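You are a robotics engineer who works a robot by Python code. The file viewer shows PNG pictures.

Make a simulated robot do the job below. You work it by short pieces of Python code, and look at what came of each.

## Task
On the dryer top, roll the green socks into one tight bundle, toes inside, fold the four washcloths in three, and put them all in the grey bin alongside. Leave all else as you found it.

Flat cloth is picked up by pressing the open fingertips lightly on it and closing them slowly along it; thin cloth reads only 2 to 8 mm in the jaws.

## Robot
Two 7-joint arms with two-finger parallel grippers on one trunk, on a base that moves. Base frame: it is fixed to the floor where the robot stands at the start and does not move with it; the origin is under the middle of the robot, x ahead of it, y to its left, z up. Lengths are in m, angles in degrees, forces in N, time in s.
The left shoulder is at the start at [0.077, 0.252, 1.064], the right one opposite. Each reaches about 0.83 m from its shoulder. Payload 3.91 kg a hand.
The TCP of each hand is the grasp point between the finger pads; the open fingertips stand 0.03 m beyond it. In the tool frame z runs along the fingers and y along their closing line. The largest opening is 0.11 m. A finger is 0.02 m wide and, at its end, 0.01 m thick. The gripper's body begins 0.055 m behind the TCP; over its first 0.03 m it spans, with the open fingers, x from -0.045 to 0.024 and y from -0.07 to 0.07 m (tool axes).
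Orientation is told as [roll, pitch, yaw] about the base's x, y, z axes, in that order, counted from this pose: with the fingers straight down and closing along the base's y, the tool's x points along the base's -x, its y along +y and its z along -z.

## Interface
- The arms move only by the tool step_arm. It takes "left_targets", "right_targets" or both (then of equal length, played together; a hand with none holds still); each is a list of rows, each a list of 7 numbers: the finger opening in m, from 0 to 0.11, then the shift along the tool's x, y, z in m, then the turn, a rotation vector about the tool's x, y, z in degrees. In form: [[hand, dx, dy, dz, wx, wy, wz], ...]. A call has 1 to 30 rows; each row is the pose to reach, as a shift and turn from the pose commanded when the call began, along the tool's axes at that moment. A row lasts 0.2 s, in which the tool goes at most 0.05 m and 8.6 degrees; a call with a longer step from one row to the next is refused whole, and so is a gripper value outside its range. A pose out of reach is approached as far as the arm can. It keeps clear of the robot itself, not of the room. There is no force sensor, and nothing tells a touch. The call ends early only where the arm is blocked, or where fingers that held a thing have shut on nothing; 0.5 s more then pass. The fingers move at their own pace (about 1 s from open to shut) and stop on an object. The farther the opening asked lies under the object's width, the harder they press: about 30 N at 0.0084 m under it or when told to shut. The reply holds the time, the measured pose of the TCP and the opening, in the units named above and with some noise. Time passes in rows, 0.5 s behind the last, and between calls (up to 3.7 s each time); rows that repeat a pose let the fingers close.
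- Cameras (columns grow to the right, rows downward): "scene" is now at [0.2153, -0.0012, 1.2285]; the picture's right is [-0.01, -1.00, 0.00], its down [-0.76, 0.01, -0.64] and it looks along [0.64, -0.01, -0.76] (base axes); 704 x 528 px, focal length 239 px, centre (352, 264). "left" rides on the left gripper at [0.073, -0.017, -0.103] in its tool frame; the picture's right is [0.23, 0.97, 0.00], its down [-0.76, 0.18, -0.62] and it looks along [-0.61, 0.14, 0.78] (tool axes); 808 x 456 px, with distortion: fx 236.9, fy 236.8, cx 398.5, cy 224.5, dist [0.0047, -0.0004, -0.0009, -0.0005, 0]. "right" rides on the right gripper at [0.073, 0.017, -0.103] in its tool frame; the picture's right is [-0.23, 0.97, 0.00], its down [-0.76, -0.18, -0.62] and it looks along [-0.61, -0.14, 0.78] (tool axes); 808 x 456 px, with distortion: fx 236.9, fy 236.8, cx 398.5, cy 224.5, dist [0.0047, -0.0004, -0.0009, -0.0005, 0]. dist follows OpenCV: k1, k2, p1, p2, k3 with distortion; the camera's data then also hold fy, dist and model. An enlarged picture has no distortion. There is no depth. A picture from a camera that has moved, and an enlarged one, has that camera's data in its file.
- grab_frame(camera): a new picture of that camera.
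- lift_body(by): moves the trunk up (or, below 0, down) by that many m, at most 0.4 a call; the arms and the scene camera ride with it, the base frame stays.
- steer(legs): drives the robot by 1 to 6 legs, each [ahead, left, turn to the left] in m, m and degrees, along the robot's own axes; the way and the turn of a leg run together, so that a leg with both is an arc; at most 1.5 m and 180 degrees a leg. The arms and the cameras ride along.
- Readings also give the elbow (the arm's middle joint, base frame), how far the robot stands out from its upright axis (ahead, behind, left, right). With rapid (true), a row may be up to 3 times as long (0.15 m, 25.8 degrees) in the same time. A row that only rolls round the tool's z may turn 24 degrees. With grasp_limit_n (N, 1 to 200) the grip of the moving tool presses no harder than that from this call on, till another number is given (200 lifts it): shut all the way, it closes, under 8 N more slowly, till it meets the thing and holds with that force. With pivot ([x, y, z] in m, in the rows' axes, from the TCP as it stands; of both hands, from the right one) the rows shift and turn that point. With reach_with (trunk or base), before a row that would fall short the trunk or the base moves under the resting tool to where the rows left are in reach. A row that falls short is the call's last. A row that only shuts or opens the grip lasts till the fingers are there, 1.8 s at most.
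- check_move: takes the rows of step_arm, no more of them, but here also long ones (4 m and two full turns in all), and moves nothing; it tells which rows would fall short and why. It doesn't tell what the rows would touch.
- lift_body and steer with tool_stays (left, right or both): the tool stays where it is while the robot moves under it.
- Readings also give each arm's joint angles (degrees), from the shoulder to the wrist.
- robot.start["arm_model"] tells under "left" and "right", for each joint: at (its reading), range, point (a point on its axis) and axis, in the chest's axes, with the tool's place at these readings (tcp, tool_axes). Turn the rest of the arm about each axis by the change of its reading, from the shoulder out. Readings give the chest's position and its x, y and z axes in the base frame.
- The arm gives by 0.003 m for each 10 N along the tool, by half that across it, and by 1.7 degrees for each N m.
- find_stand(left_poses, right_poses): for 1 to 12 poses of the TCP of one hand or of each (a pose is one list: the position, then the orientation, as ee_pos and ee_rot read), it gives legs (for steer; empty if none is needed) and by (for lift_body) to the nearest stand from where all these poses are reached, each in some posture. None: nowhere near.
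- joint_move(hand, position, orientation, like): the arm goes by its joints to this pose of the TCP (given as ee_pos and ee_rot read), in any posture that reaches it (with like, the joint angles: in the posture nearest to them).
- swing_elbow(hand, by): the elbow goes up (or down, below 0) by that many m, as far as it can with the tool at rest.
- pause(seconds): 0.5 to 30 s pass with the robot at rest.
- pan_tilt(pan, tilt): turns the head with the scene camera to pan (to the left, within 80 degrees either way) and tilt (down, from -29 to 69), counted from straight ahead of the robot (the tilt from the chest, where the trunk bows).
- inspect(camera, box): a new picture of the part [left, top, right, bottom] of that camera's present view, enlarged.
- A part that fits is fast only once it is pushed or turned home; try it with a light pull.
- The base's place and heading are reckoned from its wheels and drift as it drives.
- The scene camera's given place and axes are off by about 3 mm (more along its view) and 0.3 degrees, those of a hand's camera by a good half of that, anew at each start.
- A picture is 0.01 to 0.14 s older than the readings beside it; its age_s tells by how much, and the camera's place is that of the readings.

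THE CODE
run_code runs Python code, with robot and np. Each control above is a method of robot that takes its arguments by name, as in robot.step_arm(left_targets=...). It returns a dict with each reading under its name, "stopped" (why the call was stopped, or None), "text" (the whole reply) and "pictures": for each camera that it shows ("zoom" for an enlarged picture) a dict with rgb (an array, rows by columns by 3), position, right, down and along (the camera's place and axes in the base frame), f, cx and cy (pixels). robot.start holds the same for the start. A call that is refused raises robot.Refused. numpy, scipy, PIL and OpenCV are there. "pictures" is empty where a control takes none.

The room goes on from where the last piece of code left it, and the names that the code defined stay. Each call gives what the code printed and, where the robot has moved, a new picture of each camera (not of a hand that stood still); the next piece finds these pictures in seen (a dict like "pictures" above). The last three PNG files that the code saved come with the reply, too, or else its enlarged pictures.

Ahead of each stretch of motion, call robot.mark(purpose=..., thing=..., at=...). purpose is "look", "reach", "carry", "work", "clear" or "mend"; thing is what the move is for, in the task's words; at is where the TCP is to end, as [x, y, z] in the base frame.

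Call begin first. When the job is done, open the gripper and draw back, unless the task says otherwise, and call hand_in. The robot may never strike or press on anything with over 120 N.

Request:
begin()

```text
The code runs in /workdir/runs/start0.
clock: 0.0
left_ee_pos: [0.3551, 0.0672, 1.0807]
left_ee_rot: [0.1, -0.3, -0.5]
left_grip_width: 0.11
left_joint angles: [149.9, 25.9, -80.5, 115.7, 122.0, -97.6, 93.6]
left_elbow: [0.3511, 0.3712, 1.215]
right_ee_pos: [0.3828, -0.2009, 1.0192]
right_ee_rot: [-0.1, 0.0, -0.4]
right_grip_width: 0.11
right_joint angles: [143.6, 50.6, -85.5, 126.5, -66.4, 98.6, -101.5]
right_elbow: [0.2939, -0.4901, 1.152]
trunk travel left (down, up): [-0.327, 0.187]
robot x, y, heading: [0.003, -0.0005, -0.2]
stands out: [0.43, 0.31, 0.44, 0.55]
chest position: [0.0598, -0.0002, 1.075]
chest axes: [[0.8469, 0.0, -0.5317], [0.0, 1.0, 0.0], [0.5317, 0.0, 0.8469]]
head pan, tilt: [-0.9, 49.9]
at 0 s; pictures: scene, right, left
```

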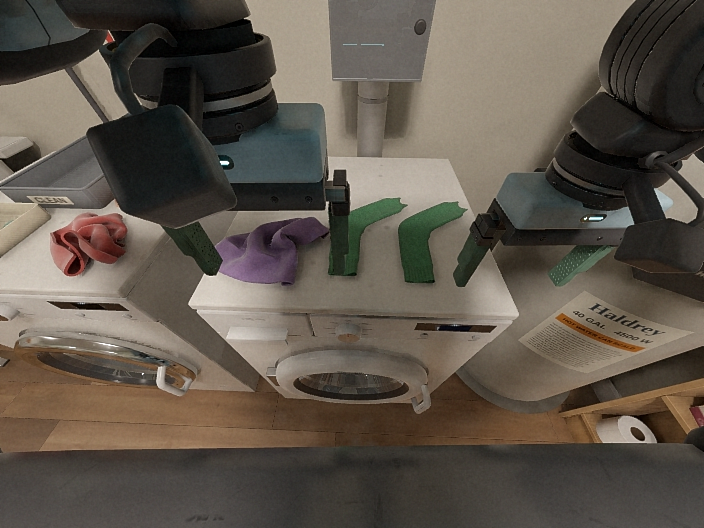

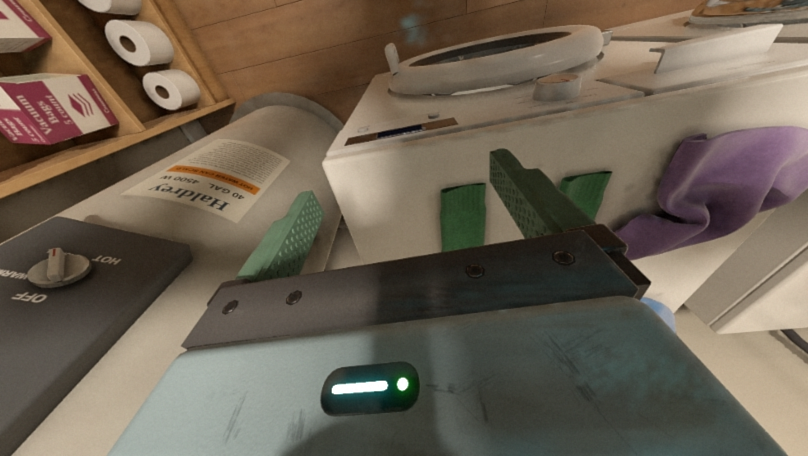

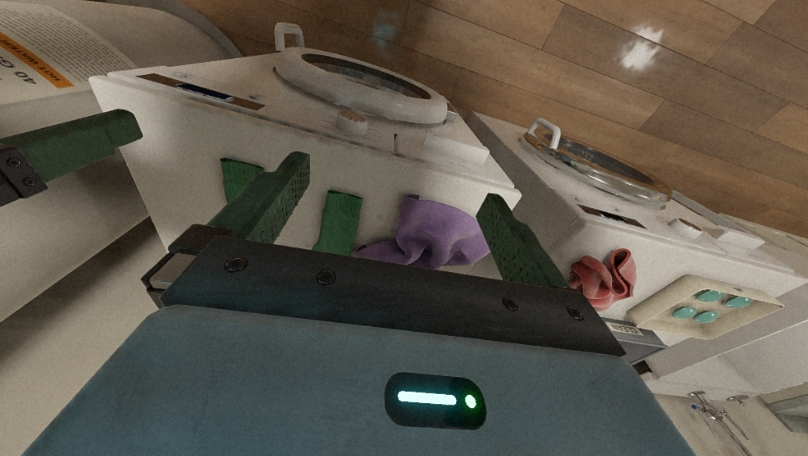

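```python
import json
print(robot.start.keys())
for k,v in robot.start.items():
    if k not in('pictures','text'): print(k,v)
for c,p in robot.start['pictures'].items():
    print(c,{k:v for k,v in p.items() if k!='rgb'})
r=robot.inspect(camera='scene',box=[180,140,530,400])
r=robot.inspect(camera='scene',box=[0,100,240,340])
```

```text
dict_keys(['stopped', 'text', 'clock', 'left_ee_pos', 'left_ee_rot', 'left_grip_width', 'left_joint angles', 'left_elbow', 'right_ee_pos', 'right_ee_rot', 'right_grip_width', 'right_joint angles', 'right_elbow', 'trunk travel left (down, up)', 'robot x, y, heading', 'stands out', 'chest position', 'chest axes', 'head pan, tilt', 'pictures', 'arm_model'])
stopped None
clock 0.0
left_ee_pos [0.3551, 0.0672, 1.0807]
left_ee_rot [0.1, -0.3, -0.5]
left_grip_width 0.11
left_joint angles [149.9, 25.9, -80.5, 115.7, 122.0, -97.6, 93.6]
left_elbow [0.3511, 0.3712, 1.215]
right_ee_pos [0.3828, -0.2009, 1.0192]
right_ee_rot [-0.1, 0.0, -0.4]
right_grip_width 0.11
right_joint angles [143.6, 50.6, -85.5, 126.5, -66.4, 98.6, -101.5]
right_elbow [0.2939, -0.4901, 1.152]
trunk travel left (down, up) [-0.327, 0.187]
robot x, y, heading [0.003, -0.0005, -0.2]
stands out [0.43, 0.31, 0.44, 0.55]
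chest position [0.0598, -0.0002, 1.075]
chest axes [[0.8469, 0.0, -0.5317], [0.0, 1.0, 0.0], [0.5317, 0.0, 0.8469]]
head pan, tilt [-0.9, 49.9]
arm_model {'left': {'at': [149.95, 25.88, -80.48, 115.71, 121.98, -97.6, 93.59], 'range': [[-66.0, 170.0], [-23.0, 147.0], [-147.0, 147.0], [2.0, 144.0], [-164.0, 164.0], [-115.0, 115.0], [-172.0, 172.0]], 'point': [[0.02, 0.182, 0.0], [0.02, 0.252, 0.0], [0.065, 0.2956, 0.0778], [0.1721, 0.3706, 0.2728], [0.1725, 0.2737, 0.3069], [0.1453, 0.0671, 0.3221], [0.1747, 0.0672, 0.2756]], 'axis': [[0.0, -1.0, 0.0], [-0.8656, 0.0, 0.5008], [-0.4506, -0.4365, -0.7788], [0.8898, -0.1487, -0.4315], [0.1301, 0.9888, -0.0725], [-0.8423, 0.0717, -0.5343], [-0.5357, -0.0013, 0.8444]], 'slides': [False, False, False, False, False, False, False], 'tcp': [0.2471, 0.0674, 0.1616], 'tool_axes': [[-0.8444, 0.0091, -0.5357], [0.007, 1.0, 0.006], [0.5357, 0.0013, -0.8444]]}, 'right': {'at': [143.56, 50.64, -85.54, 126.46, -66.38, 98.59, -101.48], 'range': [[-66.0, 170.0], [-23.0, 147.0], [-147.0, 147.0], [2.0, 144.0], [-164.0, 164.0], [-115.0, 115.0], [-172.0, 172.0]], 'point': [[0.02, -0.182, 0.0], [0.02, -0.252, 0.0], [0.0576, -0.3292, 0.0509], [0.1572, -0.4904, 0.1898], [0.1826, -0.4026, 0.2368], [0.2023, -0.2004, 0.2854], [0.2315, -0.2005, 0.2389]], 'axis': [[0.0, -1.0, 0.0], [0.8045, 0.0, -0.5939], [0.3766, -0.7732, 0.5102], [-0.8378, -0.0493, 0.5438], [0.0941, 0.968, 0.2327], [-0.8285, 0.2058, -0.5208], [0.5318, -0.0024, -0.8469]], 'slides': [False, False, False, False, False, False, False], 'tcp': [0.3033, -0.2008, 0.1245], 'tool_axes': [[-0.8469, 0.0069, -0.5318], [0.0072, 1.0, 0.0016], [0.5318, -0.0024, -0.8469]]}}
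scene {'position': array([ 2.1530e-01, -1.2000e-03,  1.2285e+00]), 'right': array([-0.015 , -0.9999,  0.    ]), 'down': array([-0.7647,  0.0115, -0.6442]), 'along': array([ 0.6442, -0.0097, -0.7648]), 'f': 238.8, 'cx': 352.0, 'cy': 264.0, 'age_s': 0.027}
right {'position': array([ 0.3102, -0.1829,  1.1215]), 'right': array([ 0.2337,  0.9723, -0.0023]), 'down': array([ 0.7607, -0.1813,  0.6233]), 'along': array([ 0.6056, -0.1474, -0.7819]), 'f': 236.9, 'cx': 398.5, 'cy': 224.5, 'fy': 236.8, 'dist': array([ 0.0047, -0.0004, -0.0009, -0.0005,  0.    ]), 'model': 'radial', 'age_s': 0.031}
left {'position': array([0.2822, 0.0509, 1.1823]), 'right': array([-2.187e-01,  9.758e-01,  2.000e-04]), 'down': array([0.7605, 0.1703, 0.6267]), 'along': array([ 0.6114,  0.1373, -0.7793]), 'f': 236.9, 'cx': 398.5, 'cy': 224.5, 'fy': 236.8, 'dist': array([ 0.0047, -0.0004, -0.0009, -0.0005,  0.    ]), 'model': 'radial', 'age_s': 0.046}
at 0 s; pictures: 002_zoom.png, 003_zoom.png
```

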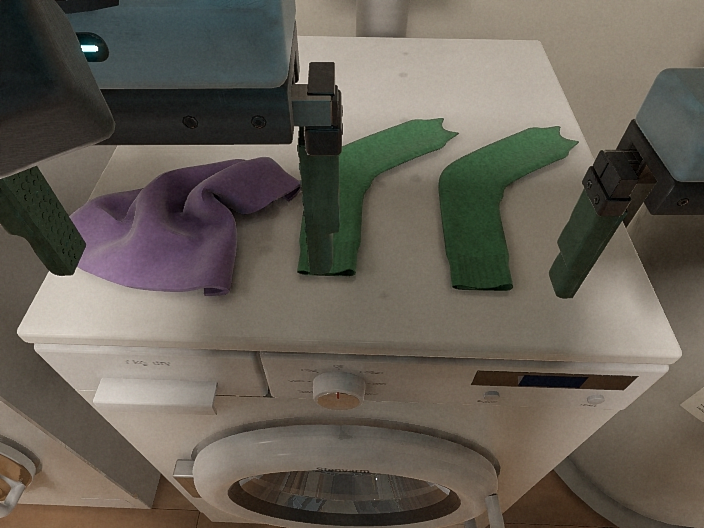

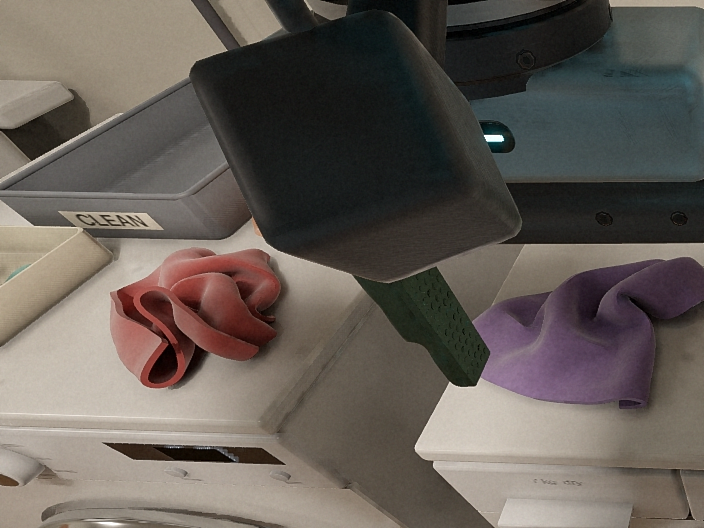

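```python
import cv2
from PIL import Image
from scipy.spatial.transform import Rotation as Rot
np.set_printoptions(precision=4,suppress=True)
def ray(p,u,v):
    if 'dist' in p and p.get('dist') is not None:
        K=np.array([[p['f'],0,p['cx']],[0,p.get('fy',p['f']),p['cy']],[0,0,1]])
        x,y=cv2.undistortPoints(np.array([[[u,v]]],float),K,np.array(p['dist'],float))[0,0]
    else:
        x=(u-p['cx'])/p['f'];y=(v-p['cy'])/p.get('fy',p['f'])
    d=x*np.array(p['right'])+y*np.array(p['down'])+np.array(p['along'])
    return np.array(p['position']),d/np.linalg.norm(d)
def onz(p,u,v,z):
    o,d=ray(p,u,v);return o+d*(z-o[2])/d[2]
def tri(*obs):
    A=np.zeros((3,3));b=np.zeros(3);rs=[ray(*o) for o in obs]
    for o,d in rs:
        M=np.eye(3)-np.outer(d,d);A+=M;b+=M@o
    X=np.linalg.solve(A,b)
    return X,[float(np.linalg.norm(np.cross(X-o,d))) for o,d in rs]
def proj(p,X):
    X=np.atleast_2d(np.array(X,float))-np.array(p['position'])
    c=np.stack([X@p['right'],X@p['down'],X@p['along']],1)
    x=c[:,0]/c[:,2];y=c[:,1]/c[:,2]
    if p.get('dist') is not None:
        k1,k2,p1,p2,k3=p['dist'];r2=x*x+y*y
        f=1+k1*r2+k2*r2*r2
        x,y=x*f+2*p1*x*y+p2*(r2+2*x*x),y*f+p1*(r2+2*y*y)+2*p2*x*y
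    return np.stack([x*p['f']+p['cx'],y*p.get('fy',p['f'])+p['cy']],1)
P=robot.start['pictures']
S,L,R=P['scene'],P['left'],P['right']
print('front right corner',tri((S,518,316),(L,90,78),(R,323,161)))
print('front left corner',tri((S,189,304),(L,521,193)))
print('cuff R sock',tri((S,434,282),(L,221,158),(R,441,190)))
print('cuff L sock r',tri((S,357,274),(L,328,191),(R,562,180)))
print('cuff L sock l',tri((S,329,274),(L,363,197),(R,612,172)))
zL=robot.inspect(camera='left',box=[480,180,808,400])
zR=robot.inspect(camera='right',box=[540,100,808,360])
```

```text
front right corner (array([ 0.4059, -0.2967,  0.8516]), [0.005026763215339516, 0.0017558016979693466, 0.0033868862033521623])
front left corner (array([0.4092, 0.2479, 0.907 ]), [0.0004823762762566572, 0.0004823762762566454])
cuff R sock (array([ 0.4758, -0.1649,  0.857 ]), [0.005506403944200672, 0.0025882903218974983, 0.0030753810862582678])
cuff L sock r (array([ 0.4991, -0.016 ,  0.8542]), [0.004376698763475617, 0.0014762677429738973, 0.0029136641238678633])
cuff L sock l (array([0.4988, 0.0395, 0.8557]), [0.004275050641533598, 0.0029801462696236467, 0.0014171084709124922])
at 0 s; pictures: 004_zoom.png, 005_zoom.png
```

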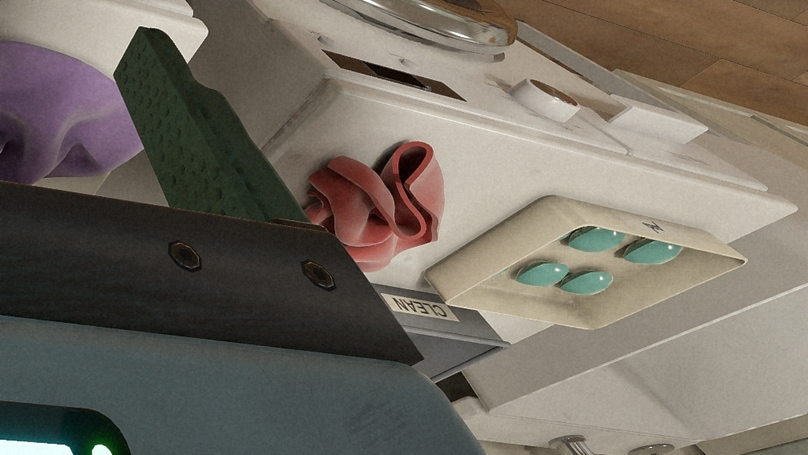

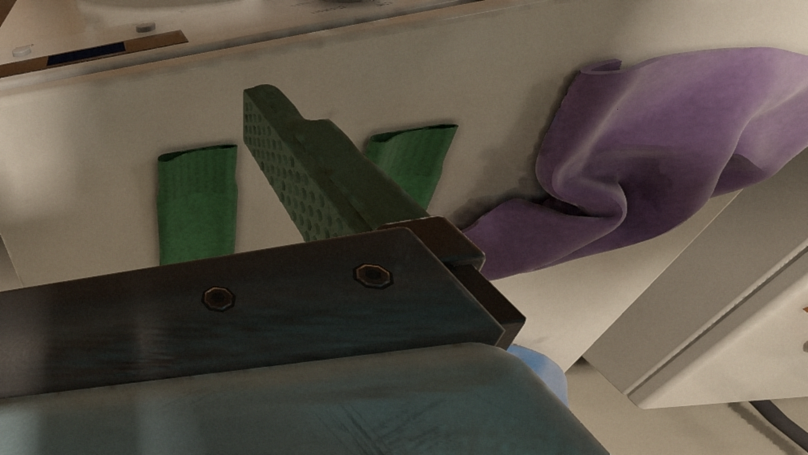

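```python
from scipy.spatial.transform import Slerp
R0=np.diag([-1.,1,-1])
def RM(rpy): return Rot.from_euler('xyz',rpy,degrees=True).as_matrix()@R0
def RPY(M): return Rot.from_matrix(M@R0.T).as_euler('xyz',degrees=True)
state={'last':robot.start}
cmd={}
def sync(r=None,hands=('left','right')):
    r=r or state['last']
    for h in hands:
        g=cmd[h][2] if h in cmd else r[h+'_grip_width']
        cmd[h]=(np.array(r[h+'_ee_pos'],float),RM(r[h+'_ee_rot']),g)
sync()
def rows_for(h,poses,base=None):
    p0,M0,_=base or cmd[h]
    return [[float(np.clip(g,0,0.11))]+[float(a) for a in M0.T@(np.array(p)-p0)]+[float(a) for a in Rot.from_matrix(M0.T@M).as_rotvec(degrees=True)] for p,M,g in poses]
def chk(left=None,right=None):
    kw={}
    for h,w in(('left',left),('right',right)):
        if w is not None: kw[h+'_targets']=rows_for(h,[(p,RM(o) if np.ndim(o)==1 else o,0.05) for p,o in w])
    r=robot.check_move(**kw);print(r['text']);return r
r=chk(left=[([0.27,0.36,1.02],[0,0,0])])
print({k:v for k,v in r.items() if k!='text'})
r=chk(left=[([0.75,0.0,0.88],[0,0,0])])
r=chk(right=[([0.75,-0.2,0.88],[0,0,0])])
r=chk(left=[([0.75,0.85,0.95],[0,0,0])])
ZT=0.852
for n,(u,v) in dict(fr=(518,316),fl=(189,304),br=(449,160),toeR=(466,210),toeL=(407,205),heelR=(399,228),cuffR1=(405,282),cuffR2=(435,282),red=(90,245),purple=(270,250),washfr=(128,296)).items(): print(n,onz(S,u,v,ZT))
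```

```text
every row is in reach
{'stopped': None, 'every row is in reach': '', 'pictures': {}}
left hand would fall short: row 1 (row 1: the arm would meet the robot's body; short by 0.09 m and 0.0 degrees; no clear posture reaches the last pose from here; it does with the base 0.2 m ahead and 0.0 to the left; with reach_with the robot looks for a place from which the rows are in reach)
right hand would fall short: row 1 (row 1: the arm is stretched; short by 0.035 m and 0.0 degrees; no clear posture reaches the last pose from here; it does with the base 0.1 m ahead and 0.0 to the left; it does with the tool turned by [0.0, -30.0, 0.0] degrees about the base axes; with reach_with the robot looks for a place from which the rows are in reach)
left hand would fall short: row 1 (row 1: the arm is stretched; short by 0.302 m and 0.0 degrees; no clear posture reaches the last pose from here; it does with the base 0.318 m ahead and 0.318 to the left; with reach_with the robot looks for a place from which the rows are in reach)
fr [ 0.4097 -0.2933  0.852 ]
fl [0.4424 0.2899 0.852 ]
br [ 0.9704 -0.3284  0.852 ]
toeR [ 0.7078 -0.299   0.852 ]
toeL [ 0.7311 -0.1522  0.852 ]
heelR [ 0.6419 -0.1186  0.852 ]
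cuffR1 [ 0.4853 -0.108   0.852 ]
cuffR2 [ 0.4844 -0.1662  0.852 ]
red [0.596  0.5721 0.852 ]
purple [0.5748 0.1712 0.852 ]
washfr [0.4612 0.4101 0.852 ]
at 0 s; pictures: scene
```

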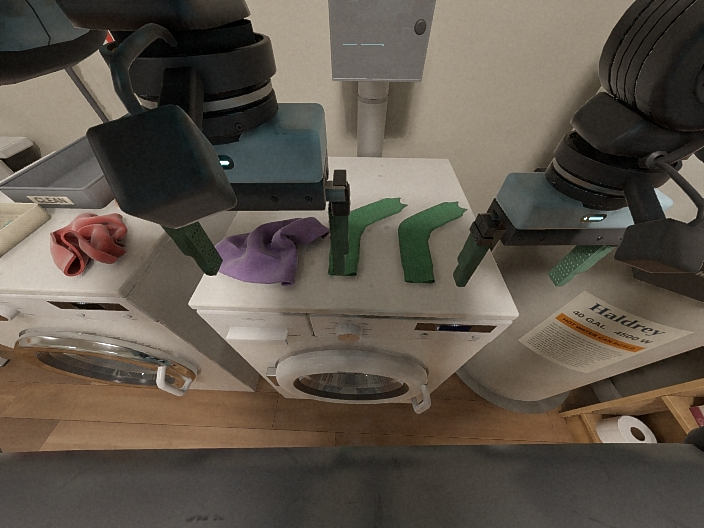

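```python
def toM(o): 
    o=np.array(o,float); return RM(o) if o.ndim==1 else o
def ang(A,B): return np.degrees(Rot.from_matrix(A.T@B).magnitude())
def interp(a,b,t):
    rv=Rot.from_matrix(a[1].T@b[1]).as_rotvec()
    return (a[0]*(1-t)+b[0]*t, a[1]@Rot.from_rotvec(rv*t).as_matrix(), a[2]*(1-t)+b[2]*t)
def W(h,ws,start=None):
    """fill in waypoints (pos, ori, grip), None = keep"""
    out=[];c=start or cmd[h]
    for w in ws:
        w=list(w)+[None]*(3-len(w))
        c=(c[0] if w[0] is None else np.array(w[0],float), c[1] if w[1] is None else toM(w[1]), c[2] if w[2] is None else float(w[2]))
        out.append(c)
    return out
def plan(left=None,right=None,v=0.04,w=7.5,smooth=True):
    """waypoint lists (same length if both) -> per-hand pose rows; v may be list per segment"""
    ws={h:W(h,x) for h,x in(('left',left),('right',right)) if x is not None}
    n=len(next(iter(ws.values())))
    vs=list(v) if np.ndim(v) else [v]*n
    pts={h:[cmd[h]]+x for h,x in ws.items()}
    dur=[]
    for i in range(n):
        d=1e-3
        for h in ws:
            a,b=pts[h][i],pts[h][i+1]
            d=max(d,np.linalg.norm(a[0]-b[0])/vs[i],ang(a[1],b[1])/w)
        dur.append(d)
    T=np.concatenate([[0],np.cumsum(dur)]);N=max(1,int(np.ceil(T[-1]-1e-6)))
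    out={h:[] for h in ws}
    for k in range(1,N+1):
        t=T[-1]*k/N;i=min(n-1,int(np.searchsorted(T,t-1e-9))-1);i=max(i,0)
        for h in ws: out[h].append(interp(pts[h][i],pts[h][i+1],min(1,(t-T[i])/dur[i])))
    return out
def show(r):
    print('t',r.get('clock'),'stopped:',r.get('stopped'))
    for h in('left','right'):
        if h+'_ee_pos' in r: print(' ',h,r[h+'_ee_pos'],r[h+'_ee_rot'],'g',r[h+'_grip_width'],'q',r[h+'_joint angles'],'elb',r[h+'_elbow'])
def play(rows,quiet=False,**kw):
    n=len(next(iter(rows.values())));r=None
    for s in range(0,n,30):
        a={h+'_targets':rows_for(h,x[s:s+30]) for h,x in rows.items()}
        r=robot.step_arm(**a,**kw);state['last']=dict(state['last'],**r)
        for h,x in rows.items(): cmd[h]=x[min(s+30,n)-1]
        bad=[h for h in rows if np.linalg.norm(np.array(r[h+'_ee_pos'])-cmd[h][0])>0.012 or ang(RM(r[h+'_ee_rot']),cmd[h][1])>4]
        if r['stopped'] or bad:
            print('!!',bad,r['text']);sync(r,rows.keys());raise RuntimeError('stopped')
    if not quiet: show(r)
    return r
def go(left=None,right=None,v=0.04,w=7.5,quiet=False,**kw):
    return play(plan(left,right,v,w),quiet,**kw)
def grip(left=None,right=None,n=1,quiet=False,**kw):
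    rows={}
    for h,g in(('left',left),('right',right)):
        if g is not None:
            p,M,g0=cmd[h];rows[h]=[(p,M,g0+(g-g0)*(k+1)/n) for k in range(n)]
    return play(rows,quiet,**kw)
def test(rows):
    n=len(next(iter(rows.values())));idx=np.unique(np.linspace(0,n-1,min(n,30)).round().astype(int))
    r=robot.check_move(**{h+'_targets':rows_for(h,[x[i] for i in idx]) for h,x in rows.items()});print(n,'rows:',r['text']);return r
robot.mark(purpose='look',thing='socks, washcloths and grey bin',at=[0.26,0.38,1.0])
r=go(left=[([0.26,0.38,1.0],[0,0,0],0.08)])
print(r['text'])
```

```text
!! ['left'] clock: 2.1
left_ee_pos: [0.2764, 0.3344, 1.013]
left_ee_rot: [-0.2, 0.2, -0.2]
left_grip_width: 0.084
left_joint angles: [141.8, 85.2, -74.4, 143.7, 120.8, -108.4, 63.7]
left_elbow: [0.1271, 0.581, 1.091]
left hand out of reach, approached as far as the arm can: row 8 (row 8: joint 4 at its end (1 is at the shoulder); short by 0.013 m and 0.0 degrees)
right_ee_pos: [0.383, -0.2012, 1.0191]
right_ee_rot: [-0.1, 0.0, -0.4]
right_grip_width: 0.11
right_joint angles: [143.6, 50.7, -85.5, 126.4, -66.3, 98.6, -101.5]
right_elbow: [0.2939, -0.4901, 1.152]
left joints allow a turn about the tool's z of: [230.0, -100.0]
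trunk travel left (down, up): [-0.327, 0.187]
robot x, y, heading: [0.003, -0.0005, -0.2]
stands out: [0.43, 0.31, 0.65, 0.55]
chest position: [0.0601, -0.0005, 1.0747]
chest axes: [[0.8467, 0.0001, -0.5321], [0.0001, 1.0, 0.0003], [0.5321, -0.0003, 0.8467]]
head pan, tilt: [-0.9, 49.9]
Traceback (most recent call last):
  File "code4", line 62, in <module>
    r=go(left=[([0.26,0.38,1.0],[0,0,0],0.08)])
  File "code4", line 51, in go
    return play(plan(left,right,v,w),quiet,**kw)
  File "code4", line 47, in play
    print('!!',bad,r['text']);sync(r,rows.keys());raise RuntimeError('stopped')
                                                  ^^^^^^^^^^^^^^^^^^^^^^^^^^^^^
RuntimeError: stopped
at 2 s; pictures: scene, left
```

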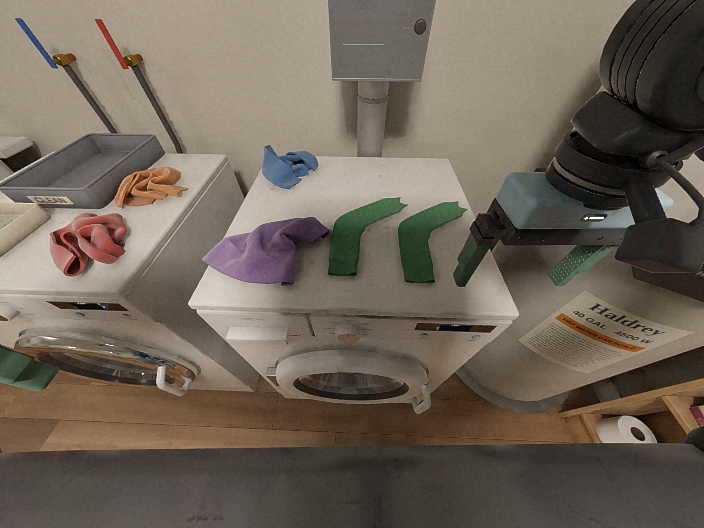

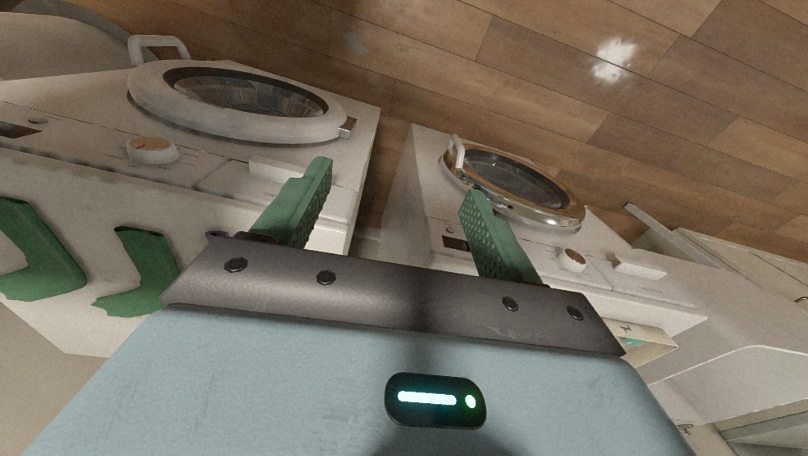

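```python
S1=seen['scene'];L1=seen['left']
z1=robot.inspect(camera='scene',box=[310,170,490,305])['pictures']['zoom']
z2=robot.inspect(camera='scene',box=[180,130,380,300])['pictures']['zoom']
z3=robot.inspect(camera='scene',box=[0,115,240,295])['pictures']['zoom']
print({k:v for k,v in z1.items() if k!='rgb'},z1['rgb'].shape,z2['rgb'].shape)
```

```text
{'position': array([ 0.2156, -0.0016,  1.2281]), 'right': array([-0.0151, -0.9999, -0.0003]), 'down': array([-0.7649,  0.0118, -0.644 ]), 'along': array([ 0.644 , -0.0095, -0.765 ]), 'f': 934.1, 'cx': 164.3, 'cy': 367.6, 'age_s': 0.035} (528, 704, 3) (528, 704, 3)
at 2 s; pictures: 013_zoom.png, 014_zoom.png, 015_zoom.png
```

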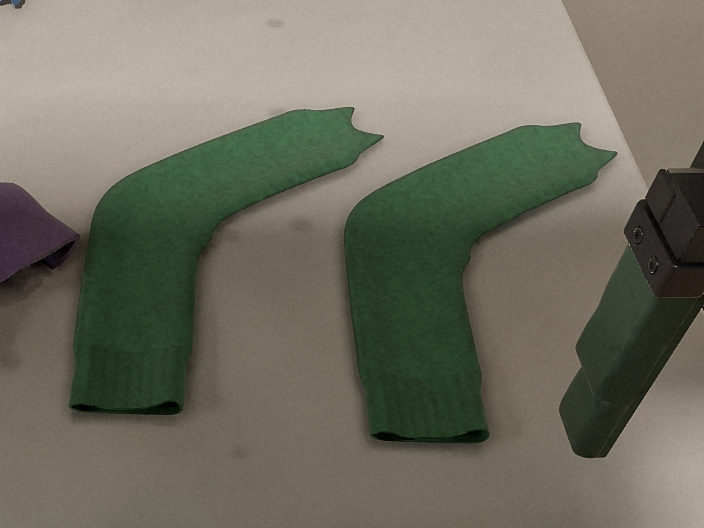

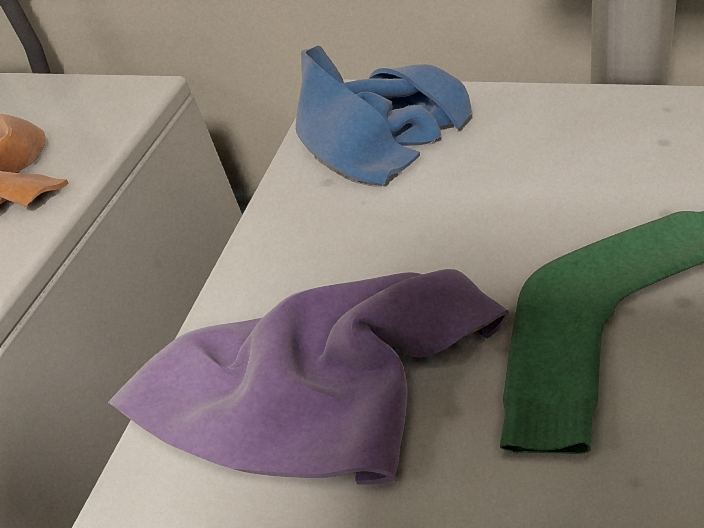

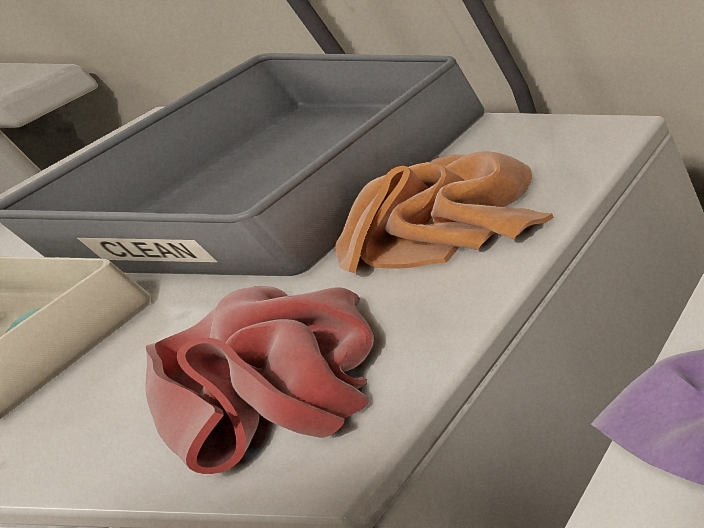

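```python
def topview(p,x0,x1,y0,y1,z=None,s=1500,grid=0.05,name='top.png',marks=()):
    z=ZT if z is None else z
    H=int((x1-x0)*s);Wd=int((y1-y0)*s)
    yy,xx=np.meshgrid(y1-np.arange(Wd)/s,x1-np.arange(H)/s)
    uv=proj(p,np.stack([xx.ravel(),yy.ravel(),np.full(xx.size,z)],1)).reshape(H,Wd,2).astype(np.float32)
    im=cv2.remap(np.ascontiguousarray(p['rgb']),uv[...,0],uv[...,1],cv2.INTER_CUBIC)
    raw=im.copy()
    if grid:
        ov=im.copy()
        for x in np.arange(np.ceil(x0/grid)*grid,x1,grid):
            r_=int(round((x1-x)*s));cv2.line(ov,(0,r_),(Wd,r_),(255,255,0),1);cv2.putText(im,'%.2f'%x,(2,r_-2),0,0.4,(255,255,255),1);cv2.putText(ov,'%.2f'%x,(2,r_-2),0,0.4,(255,255,255),1)
        for y in np.arange(np.ceil(y0/grid)*grid,y1,grid):
            c=int(round((y1-y)*s));cv2.line(ov,(c,0),(c,H),(255,255,0),1);cv2.putText(im,'%.2f'%y,(c+2,12),0,0.4,(255,255,255),1);cv2.putText(ov,'%.2f'%y,(c+2,12),0,0.4,(255,255,255),1)
        im=cv2.addWeighted(im,0.7,ov,0.3,0)
    for m in marks: cv2.circle(im,(int((y1-m[1])*s),int((x1-m[0])*s)),4,(255,0,0),-1)
    if name: Image.fromarray(im).save(name)
    return raw
topview(S1,0.35,1.1,-0.4,1.15,s=800,grid=0.1,name='all.png')
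topview(z1,0.42,0.8,-0.34,0.1,s=2000,name='socks.png')
print(tri((S1,189,304),(L,521,193)), tri((S1,189,304),(L1,350,258)))
print('toe',tri((z1,384,136),(L1,92,304)),tri((z1,353,108),(L1,108,316)))
print('cuff',tri((z1,69,406),(L1,162,234)),tri((z1,182,410),(L1,115,229)),tri((z1,370,435),(L1,28,203)))
```

```text
(array([0.4093, 0.2478, 0.9068]), [0.0007358260658767445, 0.0007358260658768841]) (array([0.4555, 0.2981, 0.8616]), [0.018124274413492306, 0.018124274413492115])
toe (array([ 0.7173, -0.152 ,  0.8602]), [0.001713222534259722, 0.0017132225342597197]) (array([ 0.745 , -0.1349,  0.8644]), [0.0001221227254539193, 0.00012212272545400243])
cuff (array([0.4963, 0.0406, 0.8615]), [0.003079367825903393, 0.0030793678259032646]) (array([ 0.4942, -0.0145,  0.864 ]), [0.00047620955949992795, 0.0004762095595001369]) (array([ 0.4767, -0.1051,  0.8614]), [0.0028368570534468094, 0.0028368570534468194])
at 2 s; pictures: all.png, socks.png
```

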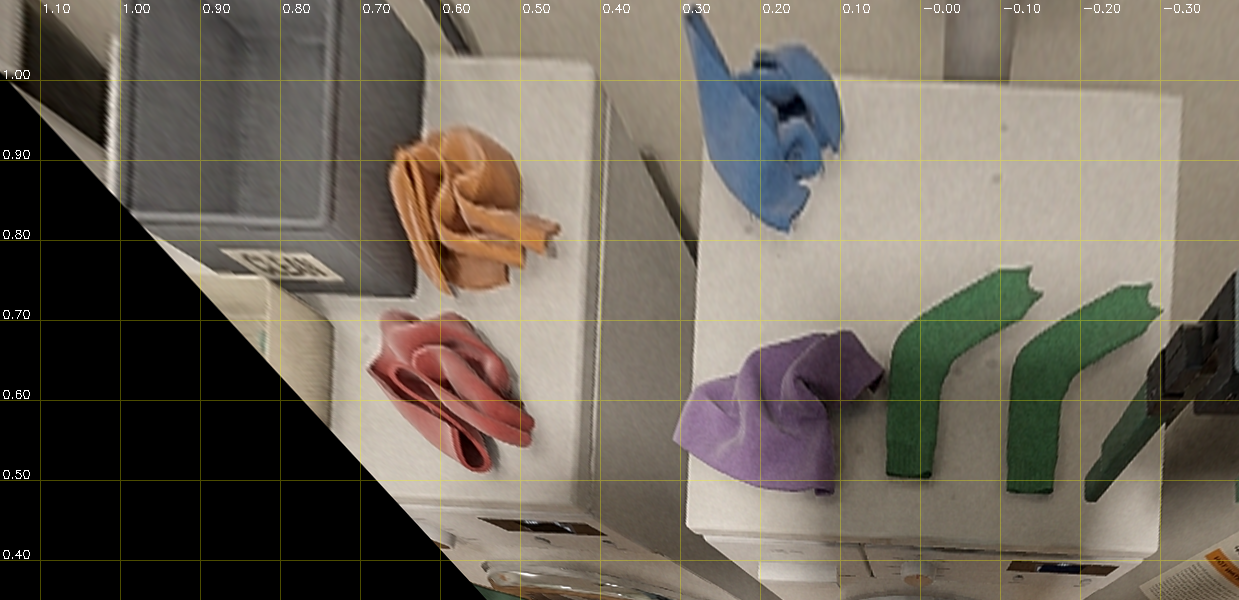

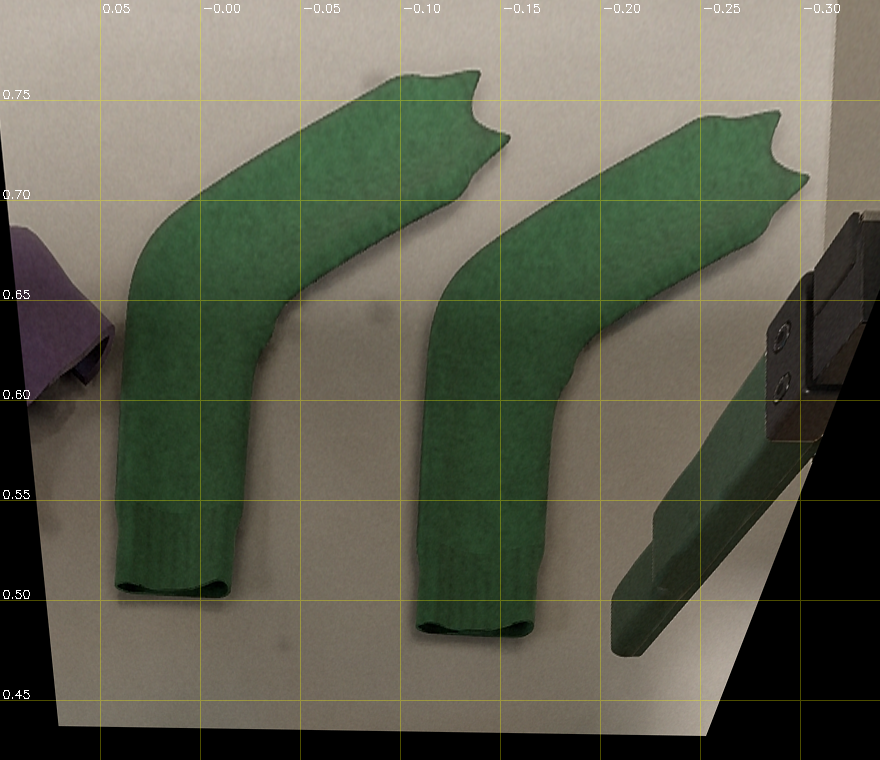

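```python
from scipy.optimize import least_squares
AM=robot.start['arm_model']
def fk(h,q,chest=None,full=False):
    m=AM[h];T=np.eye(4);pts=[]
    for i in range(7):
        a=np.array(m['axis'][i]);a=a/np.linalg.norm(a);p=np.array(m['point'][i])
        pts.append(T[:3,:3]@p+T[:3,3])
        Rm=Rot.from_rotvec(a*np.radians(q[i]-m['at'][i])).as_matrix()
        Ti=np.eye(4);Ti[:3,:3]=Rm;Ti[:3,3]=p-Rm@p;T=T@Ti
    cp,ca=chest or (np.array(state['last']['chest position']),np.array(state['last']['chest axes']).T)
    p=cp+ca@(T[:3,:3]@np.array(m['tcp'])+T[:3,3]);M=ca@T[:3,:3]@np.array(m['tool_axes']).T
    if full: return p,M,[cp+ca@x for x in pts]
    return p,M
l=state['last']
p,M=fk('left',l['left_joint angles']);print(p,RPY(M),l['left_ee_pos'])
for nm,p in(('L0',L),('R0',R),('L1',L1)):
    print(nm,[onz(p,u,0,0.3)[:2].round(2) for u in(0,200,400,600,807)])
for pose in ([0.75,-0.1,0.88,0,0,0],[0.85,-0.1,0.88,0,0,0],[0.95,-0.1,0.88,0,0,0],[0.6,-0.1,0.6,0,0,0]):
    print(robot.find_stand(right_poses=[pose])['text'])
print(robot.find_stand(left_poses=[[0.86,0.2,0.89,0,-30,0]])['text'])
print('door',tri((S,349,399),(R,492,33)),'handle',tri((S,420,411),(R,391,46),(L,279,26)),'knob',tri((S,348,337),(L,352,116),(R,560,77)))
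print('door top',tri((S1,420,411),(L1,135,38),(L,279,26)))
print('bottom',onz(S1,285,398,0),onz(S1,250,391,0))
```

```text
[0.2766 0.3342 1.013 ] [-0.2652  0.2004 -0.2389] [0.2764, 0.3344, 1.013]
L0 [array([ 0.45, -1.01]), array([ 0.33, -0.49]), array([0.21, 0.04]), array([0.1 , 0.57]), array([-0.02,  1.11])]
R0 [array([ 0.01, -1.14]), array([ 0.13, -0.65]), array([ 0.24, -0.16]), array([0.36, 0.32]), array([0.49, 0.83])]
L1 [array([ 0.36, -0.67]), array([ 0.25, -0.18]), array([0.13, 0.3 ]), array([0.02, 0.79]), array([-0.09,  1.29])]
legs: [[0.075, 0.0, 0.0], [0.0, 0.0, 30.0]]
by: 0.0
legs: [[0.075, 0.0, 0.0], [0.0, 0.0, 60.0]]
by: 0.0
legs: None
by: None
legs: []
by: -0.2
legs: [[0.075, 0.0, 0.0], [0.0, 0.0, -30.0]]
by: 0.0
door (array([0.3531, 0.0046, 0.4906]), [0.0008752912196697051, 0.000875291219669746]) handle (array([ 0.325 , -0.1985,  0.4952]), [0.015597496929232032, 0.005396142625981822, 0.010882458791027933]) knob (array([0.3995, 0.0016, 0.7817]), [0.006403870265596811, 0.001962887455180358, 0.004524472799836527])
door top (array([ 0.3223, -0.1843,  0.5281]), [0.010565236309307174, 0.002660510592811838, 0.012539365988215726])
bottom [0.4544 0.3012 0.    ] [0.4858 0.4685 0.    ]
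at 2 s; pictures: scene
```

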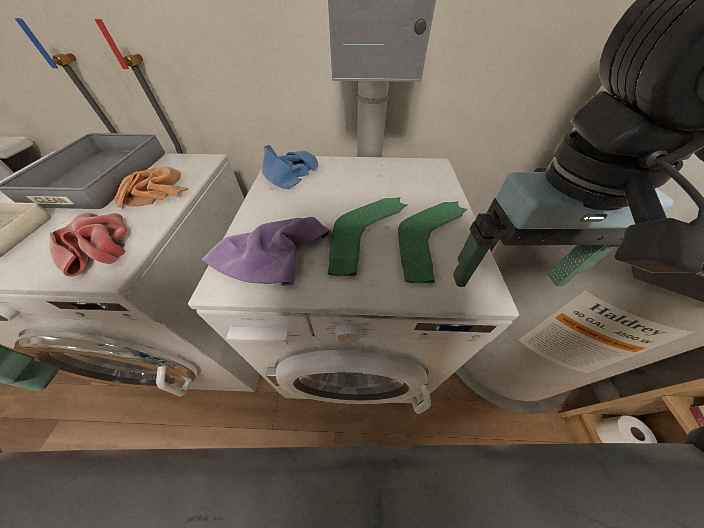

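```python
zh=robot.inspect(camera='scene',box=[430,240,704,445])['pictures']['zoom']
pts=np.array([onz(S1,u,v,0) for u,v in((456,372),(470,389),(490,403),(515,412),(540,413),(560,411))]);print(pts)
print('label',tri((S,585,291),(R,195,139)),tri((S,520,339),(R,290,157)),tri((S,586,373),(R,214,139)),tri((S,586,373),(R,196,139)))
print('label2',tri((S,585,291),(R,238,224)),tri((S,693,332),(R,121,192)))
print([ (z,onz(R,192,258,z)[:2].round(3),onz(R,60,268,z)[:2].round(3)) for z in(0.7,0.8,0.9,1.0)])
Image.fromarray(cv2.resize(R['rgb'],None,fx=1.6,fy=1.6)).save('r.png')
```

```text
[[ 0.5545 -0.5127  0.    ]
 [ 0.4787 -0.5558  0.    ]
 [ 0.4203 -0.6269  0.    ]
 [ 0.384  -0.7238  0.    ]
 [ 0.3785 -0.8322  0.    ]
 [ 0.3847 -0.9247  0.    ]]
label (array([ 0.3222, -0.2159,  1.0642]), [0.015268001727386805, 0.015268001727386866]) (array([ 0.481 , -0.4944,  0.5619]), [0.006880352843536806, 0.0068803528435368196]) (array([ 0.4136, -0.7201,  0.4654]), [0.008578536593519757, 0.00857853659351964]) (array([ 0.3797, -0.6098,  0.6117]), [0.02607404343731431, 0.026074043437314065])
label2 (array([ 0.5248, -0.5656,  0.7487]), [0.0017689054416697742, 0.001768905441669706]) (array([ 0.3928, -0.6302,  0.813 ]), [0.0002868141899528982, 0.0002868141899529516])
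[(0.7, array([ 0.621, -0.803]), array([ 0.573, -1.171])), (0.8, array([ 0.548, -0.656]), array([ 0.511, -0.937])), (0.9, array([ 0.474, -0.509]), array([ 0.449, -0.702])), (1.0, array([ 0.4  , -0.362]), array([ 0.386, -0.468]))]
at 2 s; pictures: r.png
```

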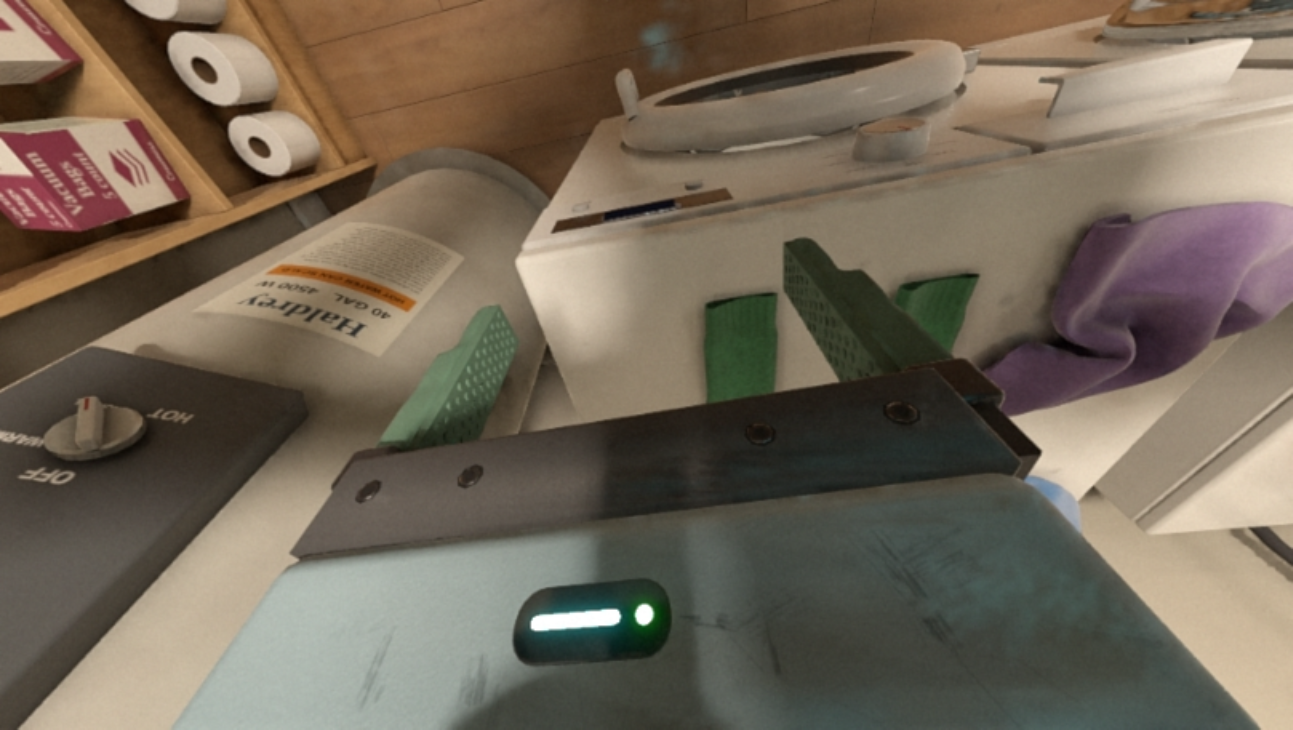

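```python
def upd(r,hands=('left','right')):
    state['last']=dict(state['last'],**r);sync(state['last'],hands);show(state['last']);print('base',state['last']['robot x, y, heading'],'out',state['last']['stands out']);return r
robot.mark(purpose='reach',thing='green socks',at=[0.453,-0.2,1.02])
r=upd(robot.steer(legs=[[0.07,0,0]]))
print(r['text'])
```

```text
t 3.7 stopped: None
  left [0.3456, 0.3353, 1.0128] [-0.2, 0.2, -0.1] g 0.084 q [141.8, 85.2, -74.4, 143.8, 120.8, -108.5, 63.8] elb [0.1969, 0.581, 1.0911]
  right [0.4533, -0.2006, 1.0194] [-0.1, 0.0, -0.4] g 0.11 q [143.6, 50.6, -85.5, 126.4, -66.3, 98.6, -101.5] elb [0.365, -0.4898, 1.152]
base [0.0739, -0.0009, -0.1] out [0.43, 0.31, 0.65, 0.55]
clock: 3.7
left_ee_pos: [0.3456, 0.3353, 1.0128]
left_ee_rot: [-0.2, 0.2, -0.1]
left_grip_width: 0.084
left_joint angles: [141.8, 85.2, -74.4, 143.8, 120.8, -108.5, 63.8]
left_elbow: [0.1969, 0.581, 1.0911]
right_ee_pos: [0.4533, -0.2006, 1.0194]
right_ee_rot: [-0.1, 0.0, -0.4]
right_grip_width: 0.11
right_joint angles: [143.6, 50.6, -85.5, 126.4, -66.3, 98.6, -101.5]
right_elbow: [0.365, -0.4898, 1.152]
trunk travel left (down, up): [-0.327, 0.187]
robot x, y, heading: [0.0739, -0.0009, -0.1]
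stands out: [0.43, 0.31, 0.65, 0.55]
chest position: [0.1301, 0.0001, 1.0748]
chest axes: [[0.847, 0.0006, -0.5316], [-0.0007, 1.0, 0.0], [0.5316, 0.0004, 0.847]]
head pan, tilt: [-0.9, 49.9]
at 4 s; pictures: scene, right, left
```

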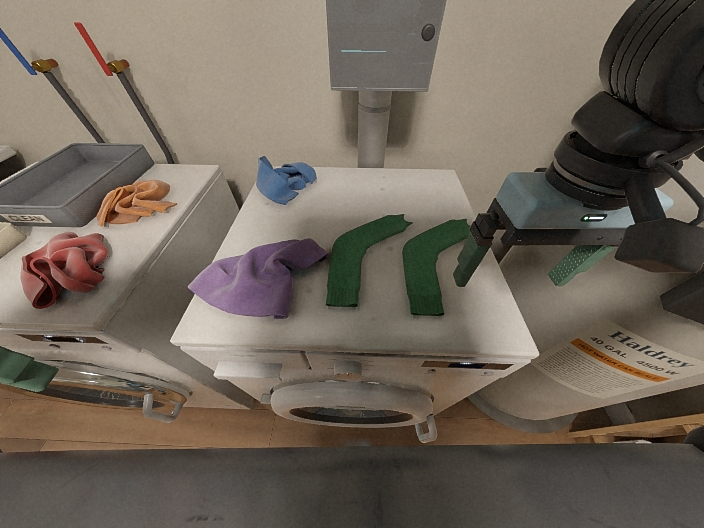

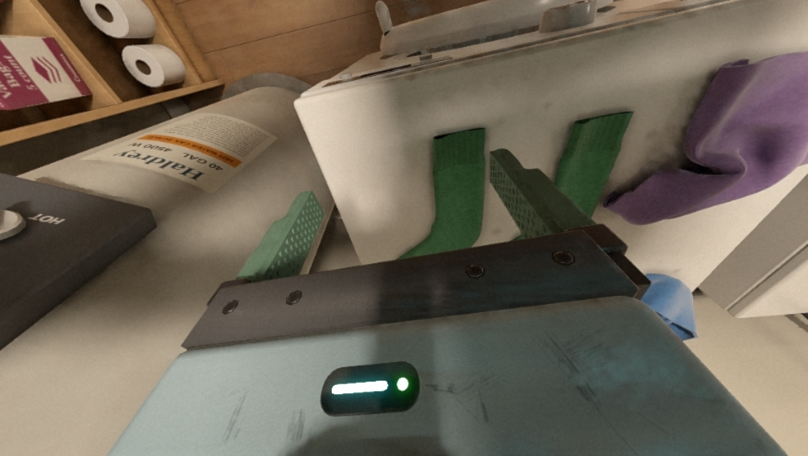

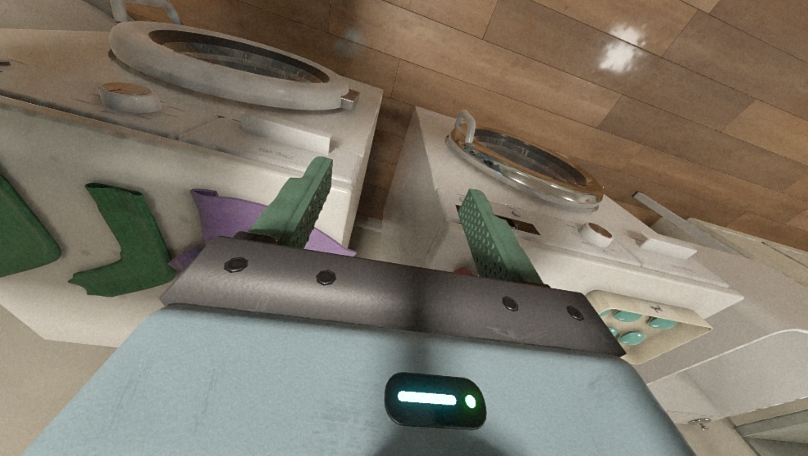

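```python
def zoom(cam,box):
    return robot.inspect(camera=cam,box=[int(b) for b in box])['pictures']['zoom']
za=zoom('scene',[300,200,480,335]);zb=zoom('right',[410,90,660,231]);zc=zoom('left',[0,165,240,300])
```

```text
at 4 s; pictures: 025_zoom.png, 026_zoom.png, 027_zoom.png
```

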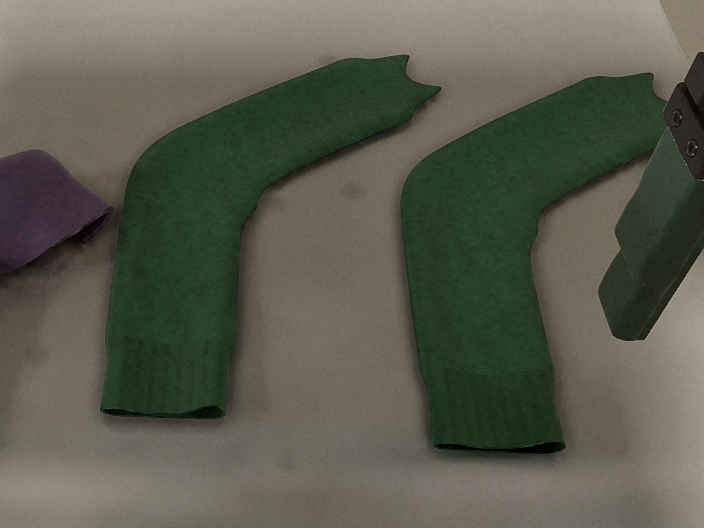

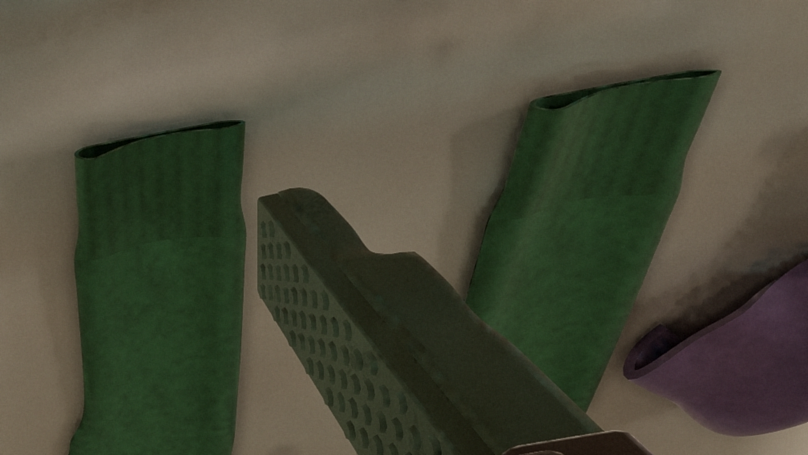

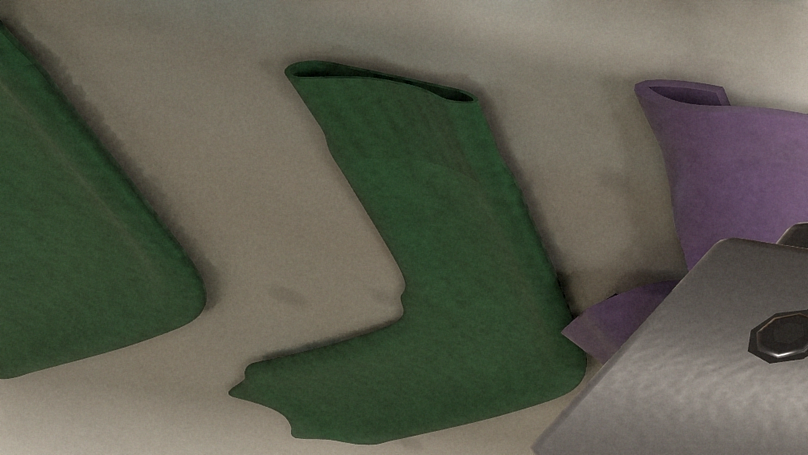

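```python
print('cuffL left',tri((za,101,410),(zb,719,71),(zc,477,97)))
print('cuffL right',tri((za,225,412),(zb,531,104),(zc,286,70)))
print('cuffR',tri((za,435,445),(zb,244,122)),tri((za,565,447),(zb,77,155)))
print('toe',tri((za,441,88),(zc,230,392)),tri((za,409,56),(zc,293,437)))
print('stain',tri((za,354,191),(zc,287,295)),tri((za,286,464),(zb,441,49)))
topview(za,0.45,0.8,-0.34,0.1,z=0.86,s=2000,name='socks.png');
```

```text
cuffL left (array([0.4998, 0.0403, 0.8565]), [0.004486396819336425, 0.0027656956765538566, 0.0018300641917951355])
cuffL right (array([ 0.4969, -0.0167,  0.8598]), [0.004521736041229277, 0.004647607369995082, 0.0013826138232978877])
cuffR (array([ 0.4833, -0.1081,  0.8521]), [0.003430827917487554, 0.0034308279174876857]) (array([ 0.4804, -0.1651,  0.8542]), [0.0034494525753713296, 0.00344945257537133])
toe (array([ 0.7179, -0.1502,  0.8609]), [0.0020379217144411736, 0.002037921714441127]) (array([ 0.7473, -0.1349,  0.8634]), [0.0008499352478692672, 0.0008499352478691904])
stain (array([ 0.6368, -0.0888,  0.8574]), [0.0020066416366916673, 0.0020066416366913654]) (array([ 0.478 , -0.0418,  0.8444]), [0.004186858167339581, 0.004186858167339844])
at 4 s; pictures: socks.png
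```

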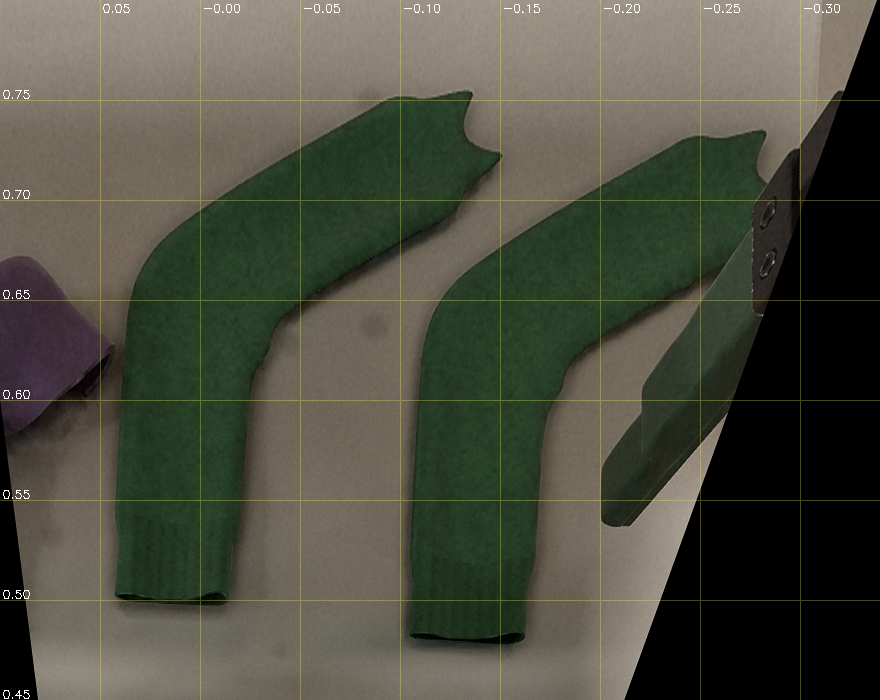

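```python
ZT=0.85
rows=plan(left=[([0.49,0.08,0.98],[0,0,-3],0.045),([0.528,0.009,0.905],[0,0,-3],0.036)],
          right=[([0.68,-0.12,0.97],[0,0,25],0.05),([0.716,-0.103,0.905],[0,0,29],0.036)],v=[0.045,0.03])
r=test(rows)
if 'every row' in r['text']:
    robot.mark(purpose='reach',thing='left green sock',at=[0.716,-0.103,0.885])
    r=play(rows)
```

```text
11 rows: every row is in reach
t 6.8 stopped: None
  left [0.5284, 0.0084, 0.9045] [0.2, -0.1, -3.1] g 0.0348 q [127.4, 15.4, -90.9, 101.1, 95.0, -89.7, 82.6] elb [0.475, 0.312, 1.094]
  right [0.7165, -0.1023, 0.9049] [-0.2, 0.1, 29.2] g 0.0356 q [126.1, 13.0, -91.9, 57.9, -86.3, 91.3, -164.3] elb [0.478, -0.2969, 1.086]
at 7 s; pictures: scene, right, left
```

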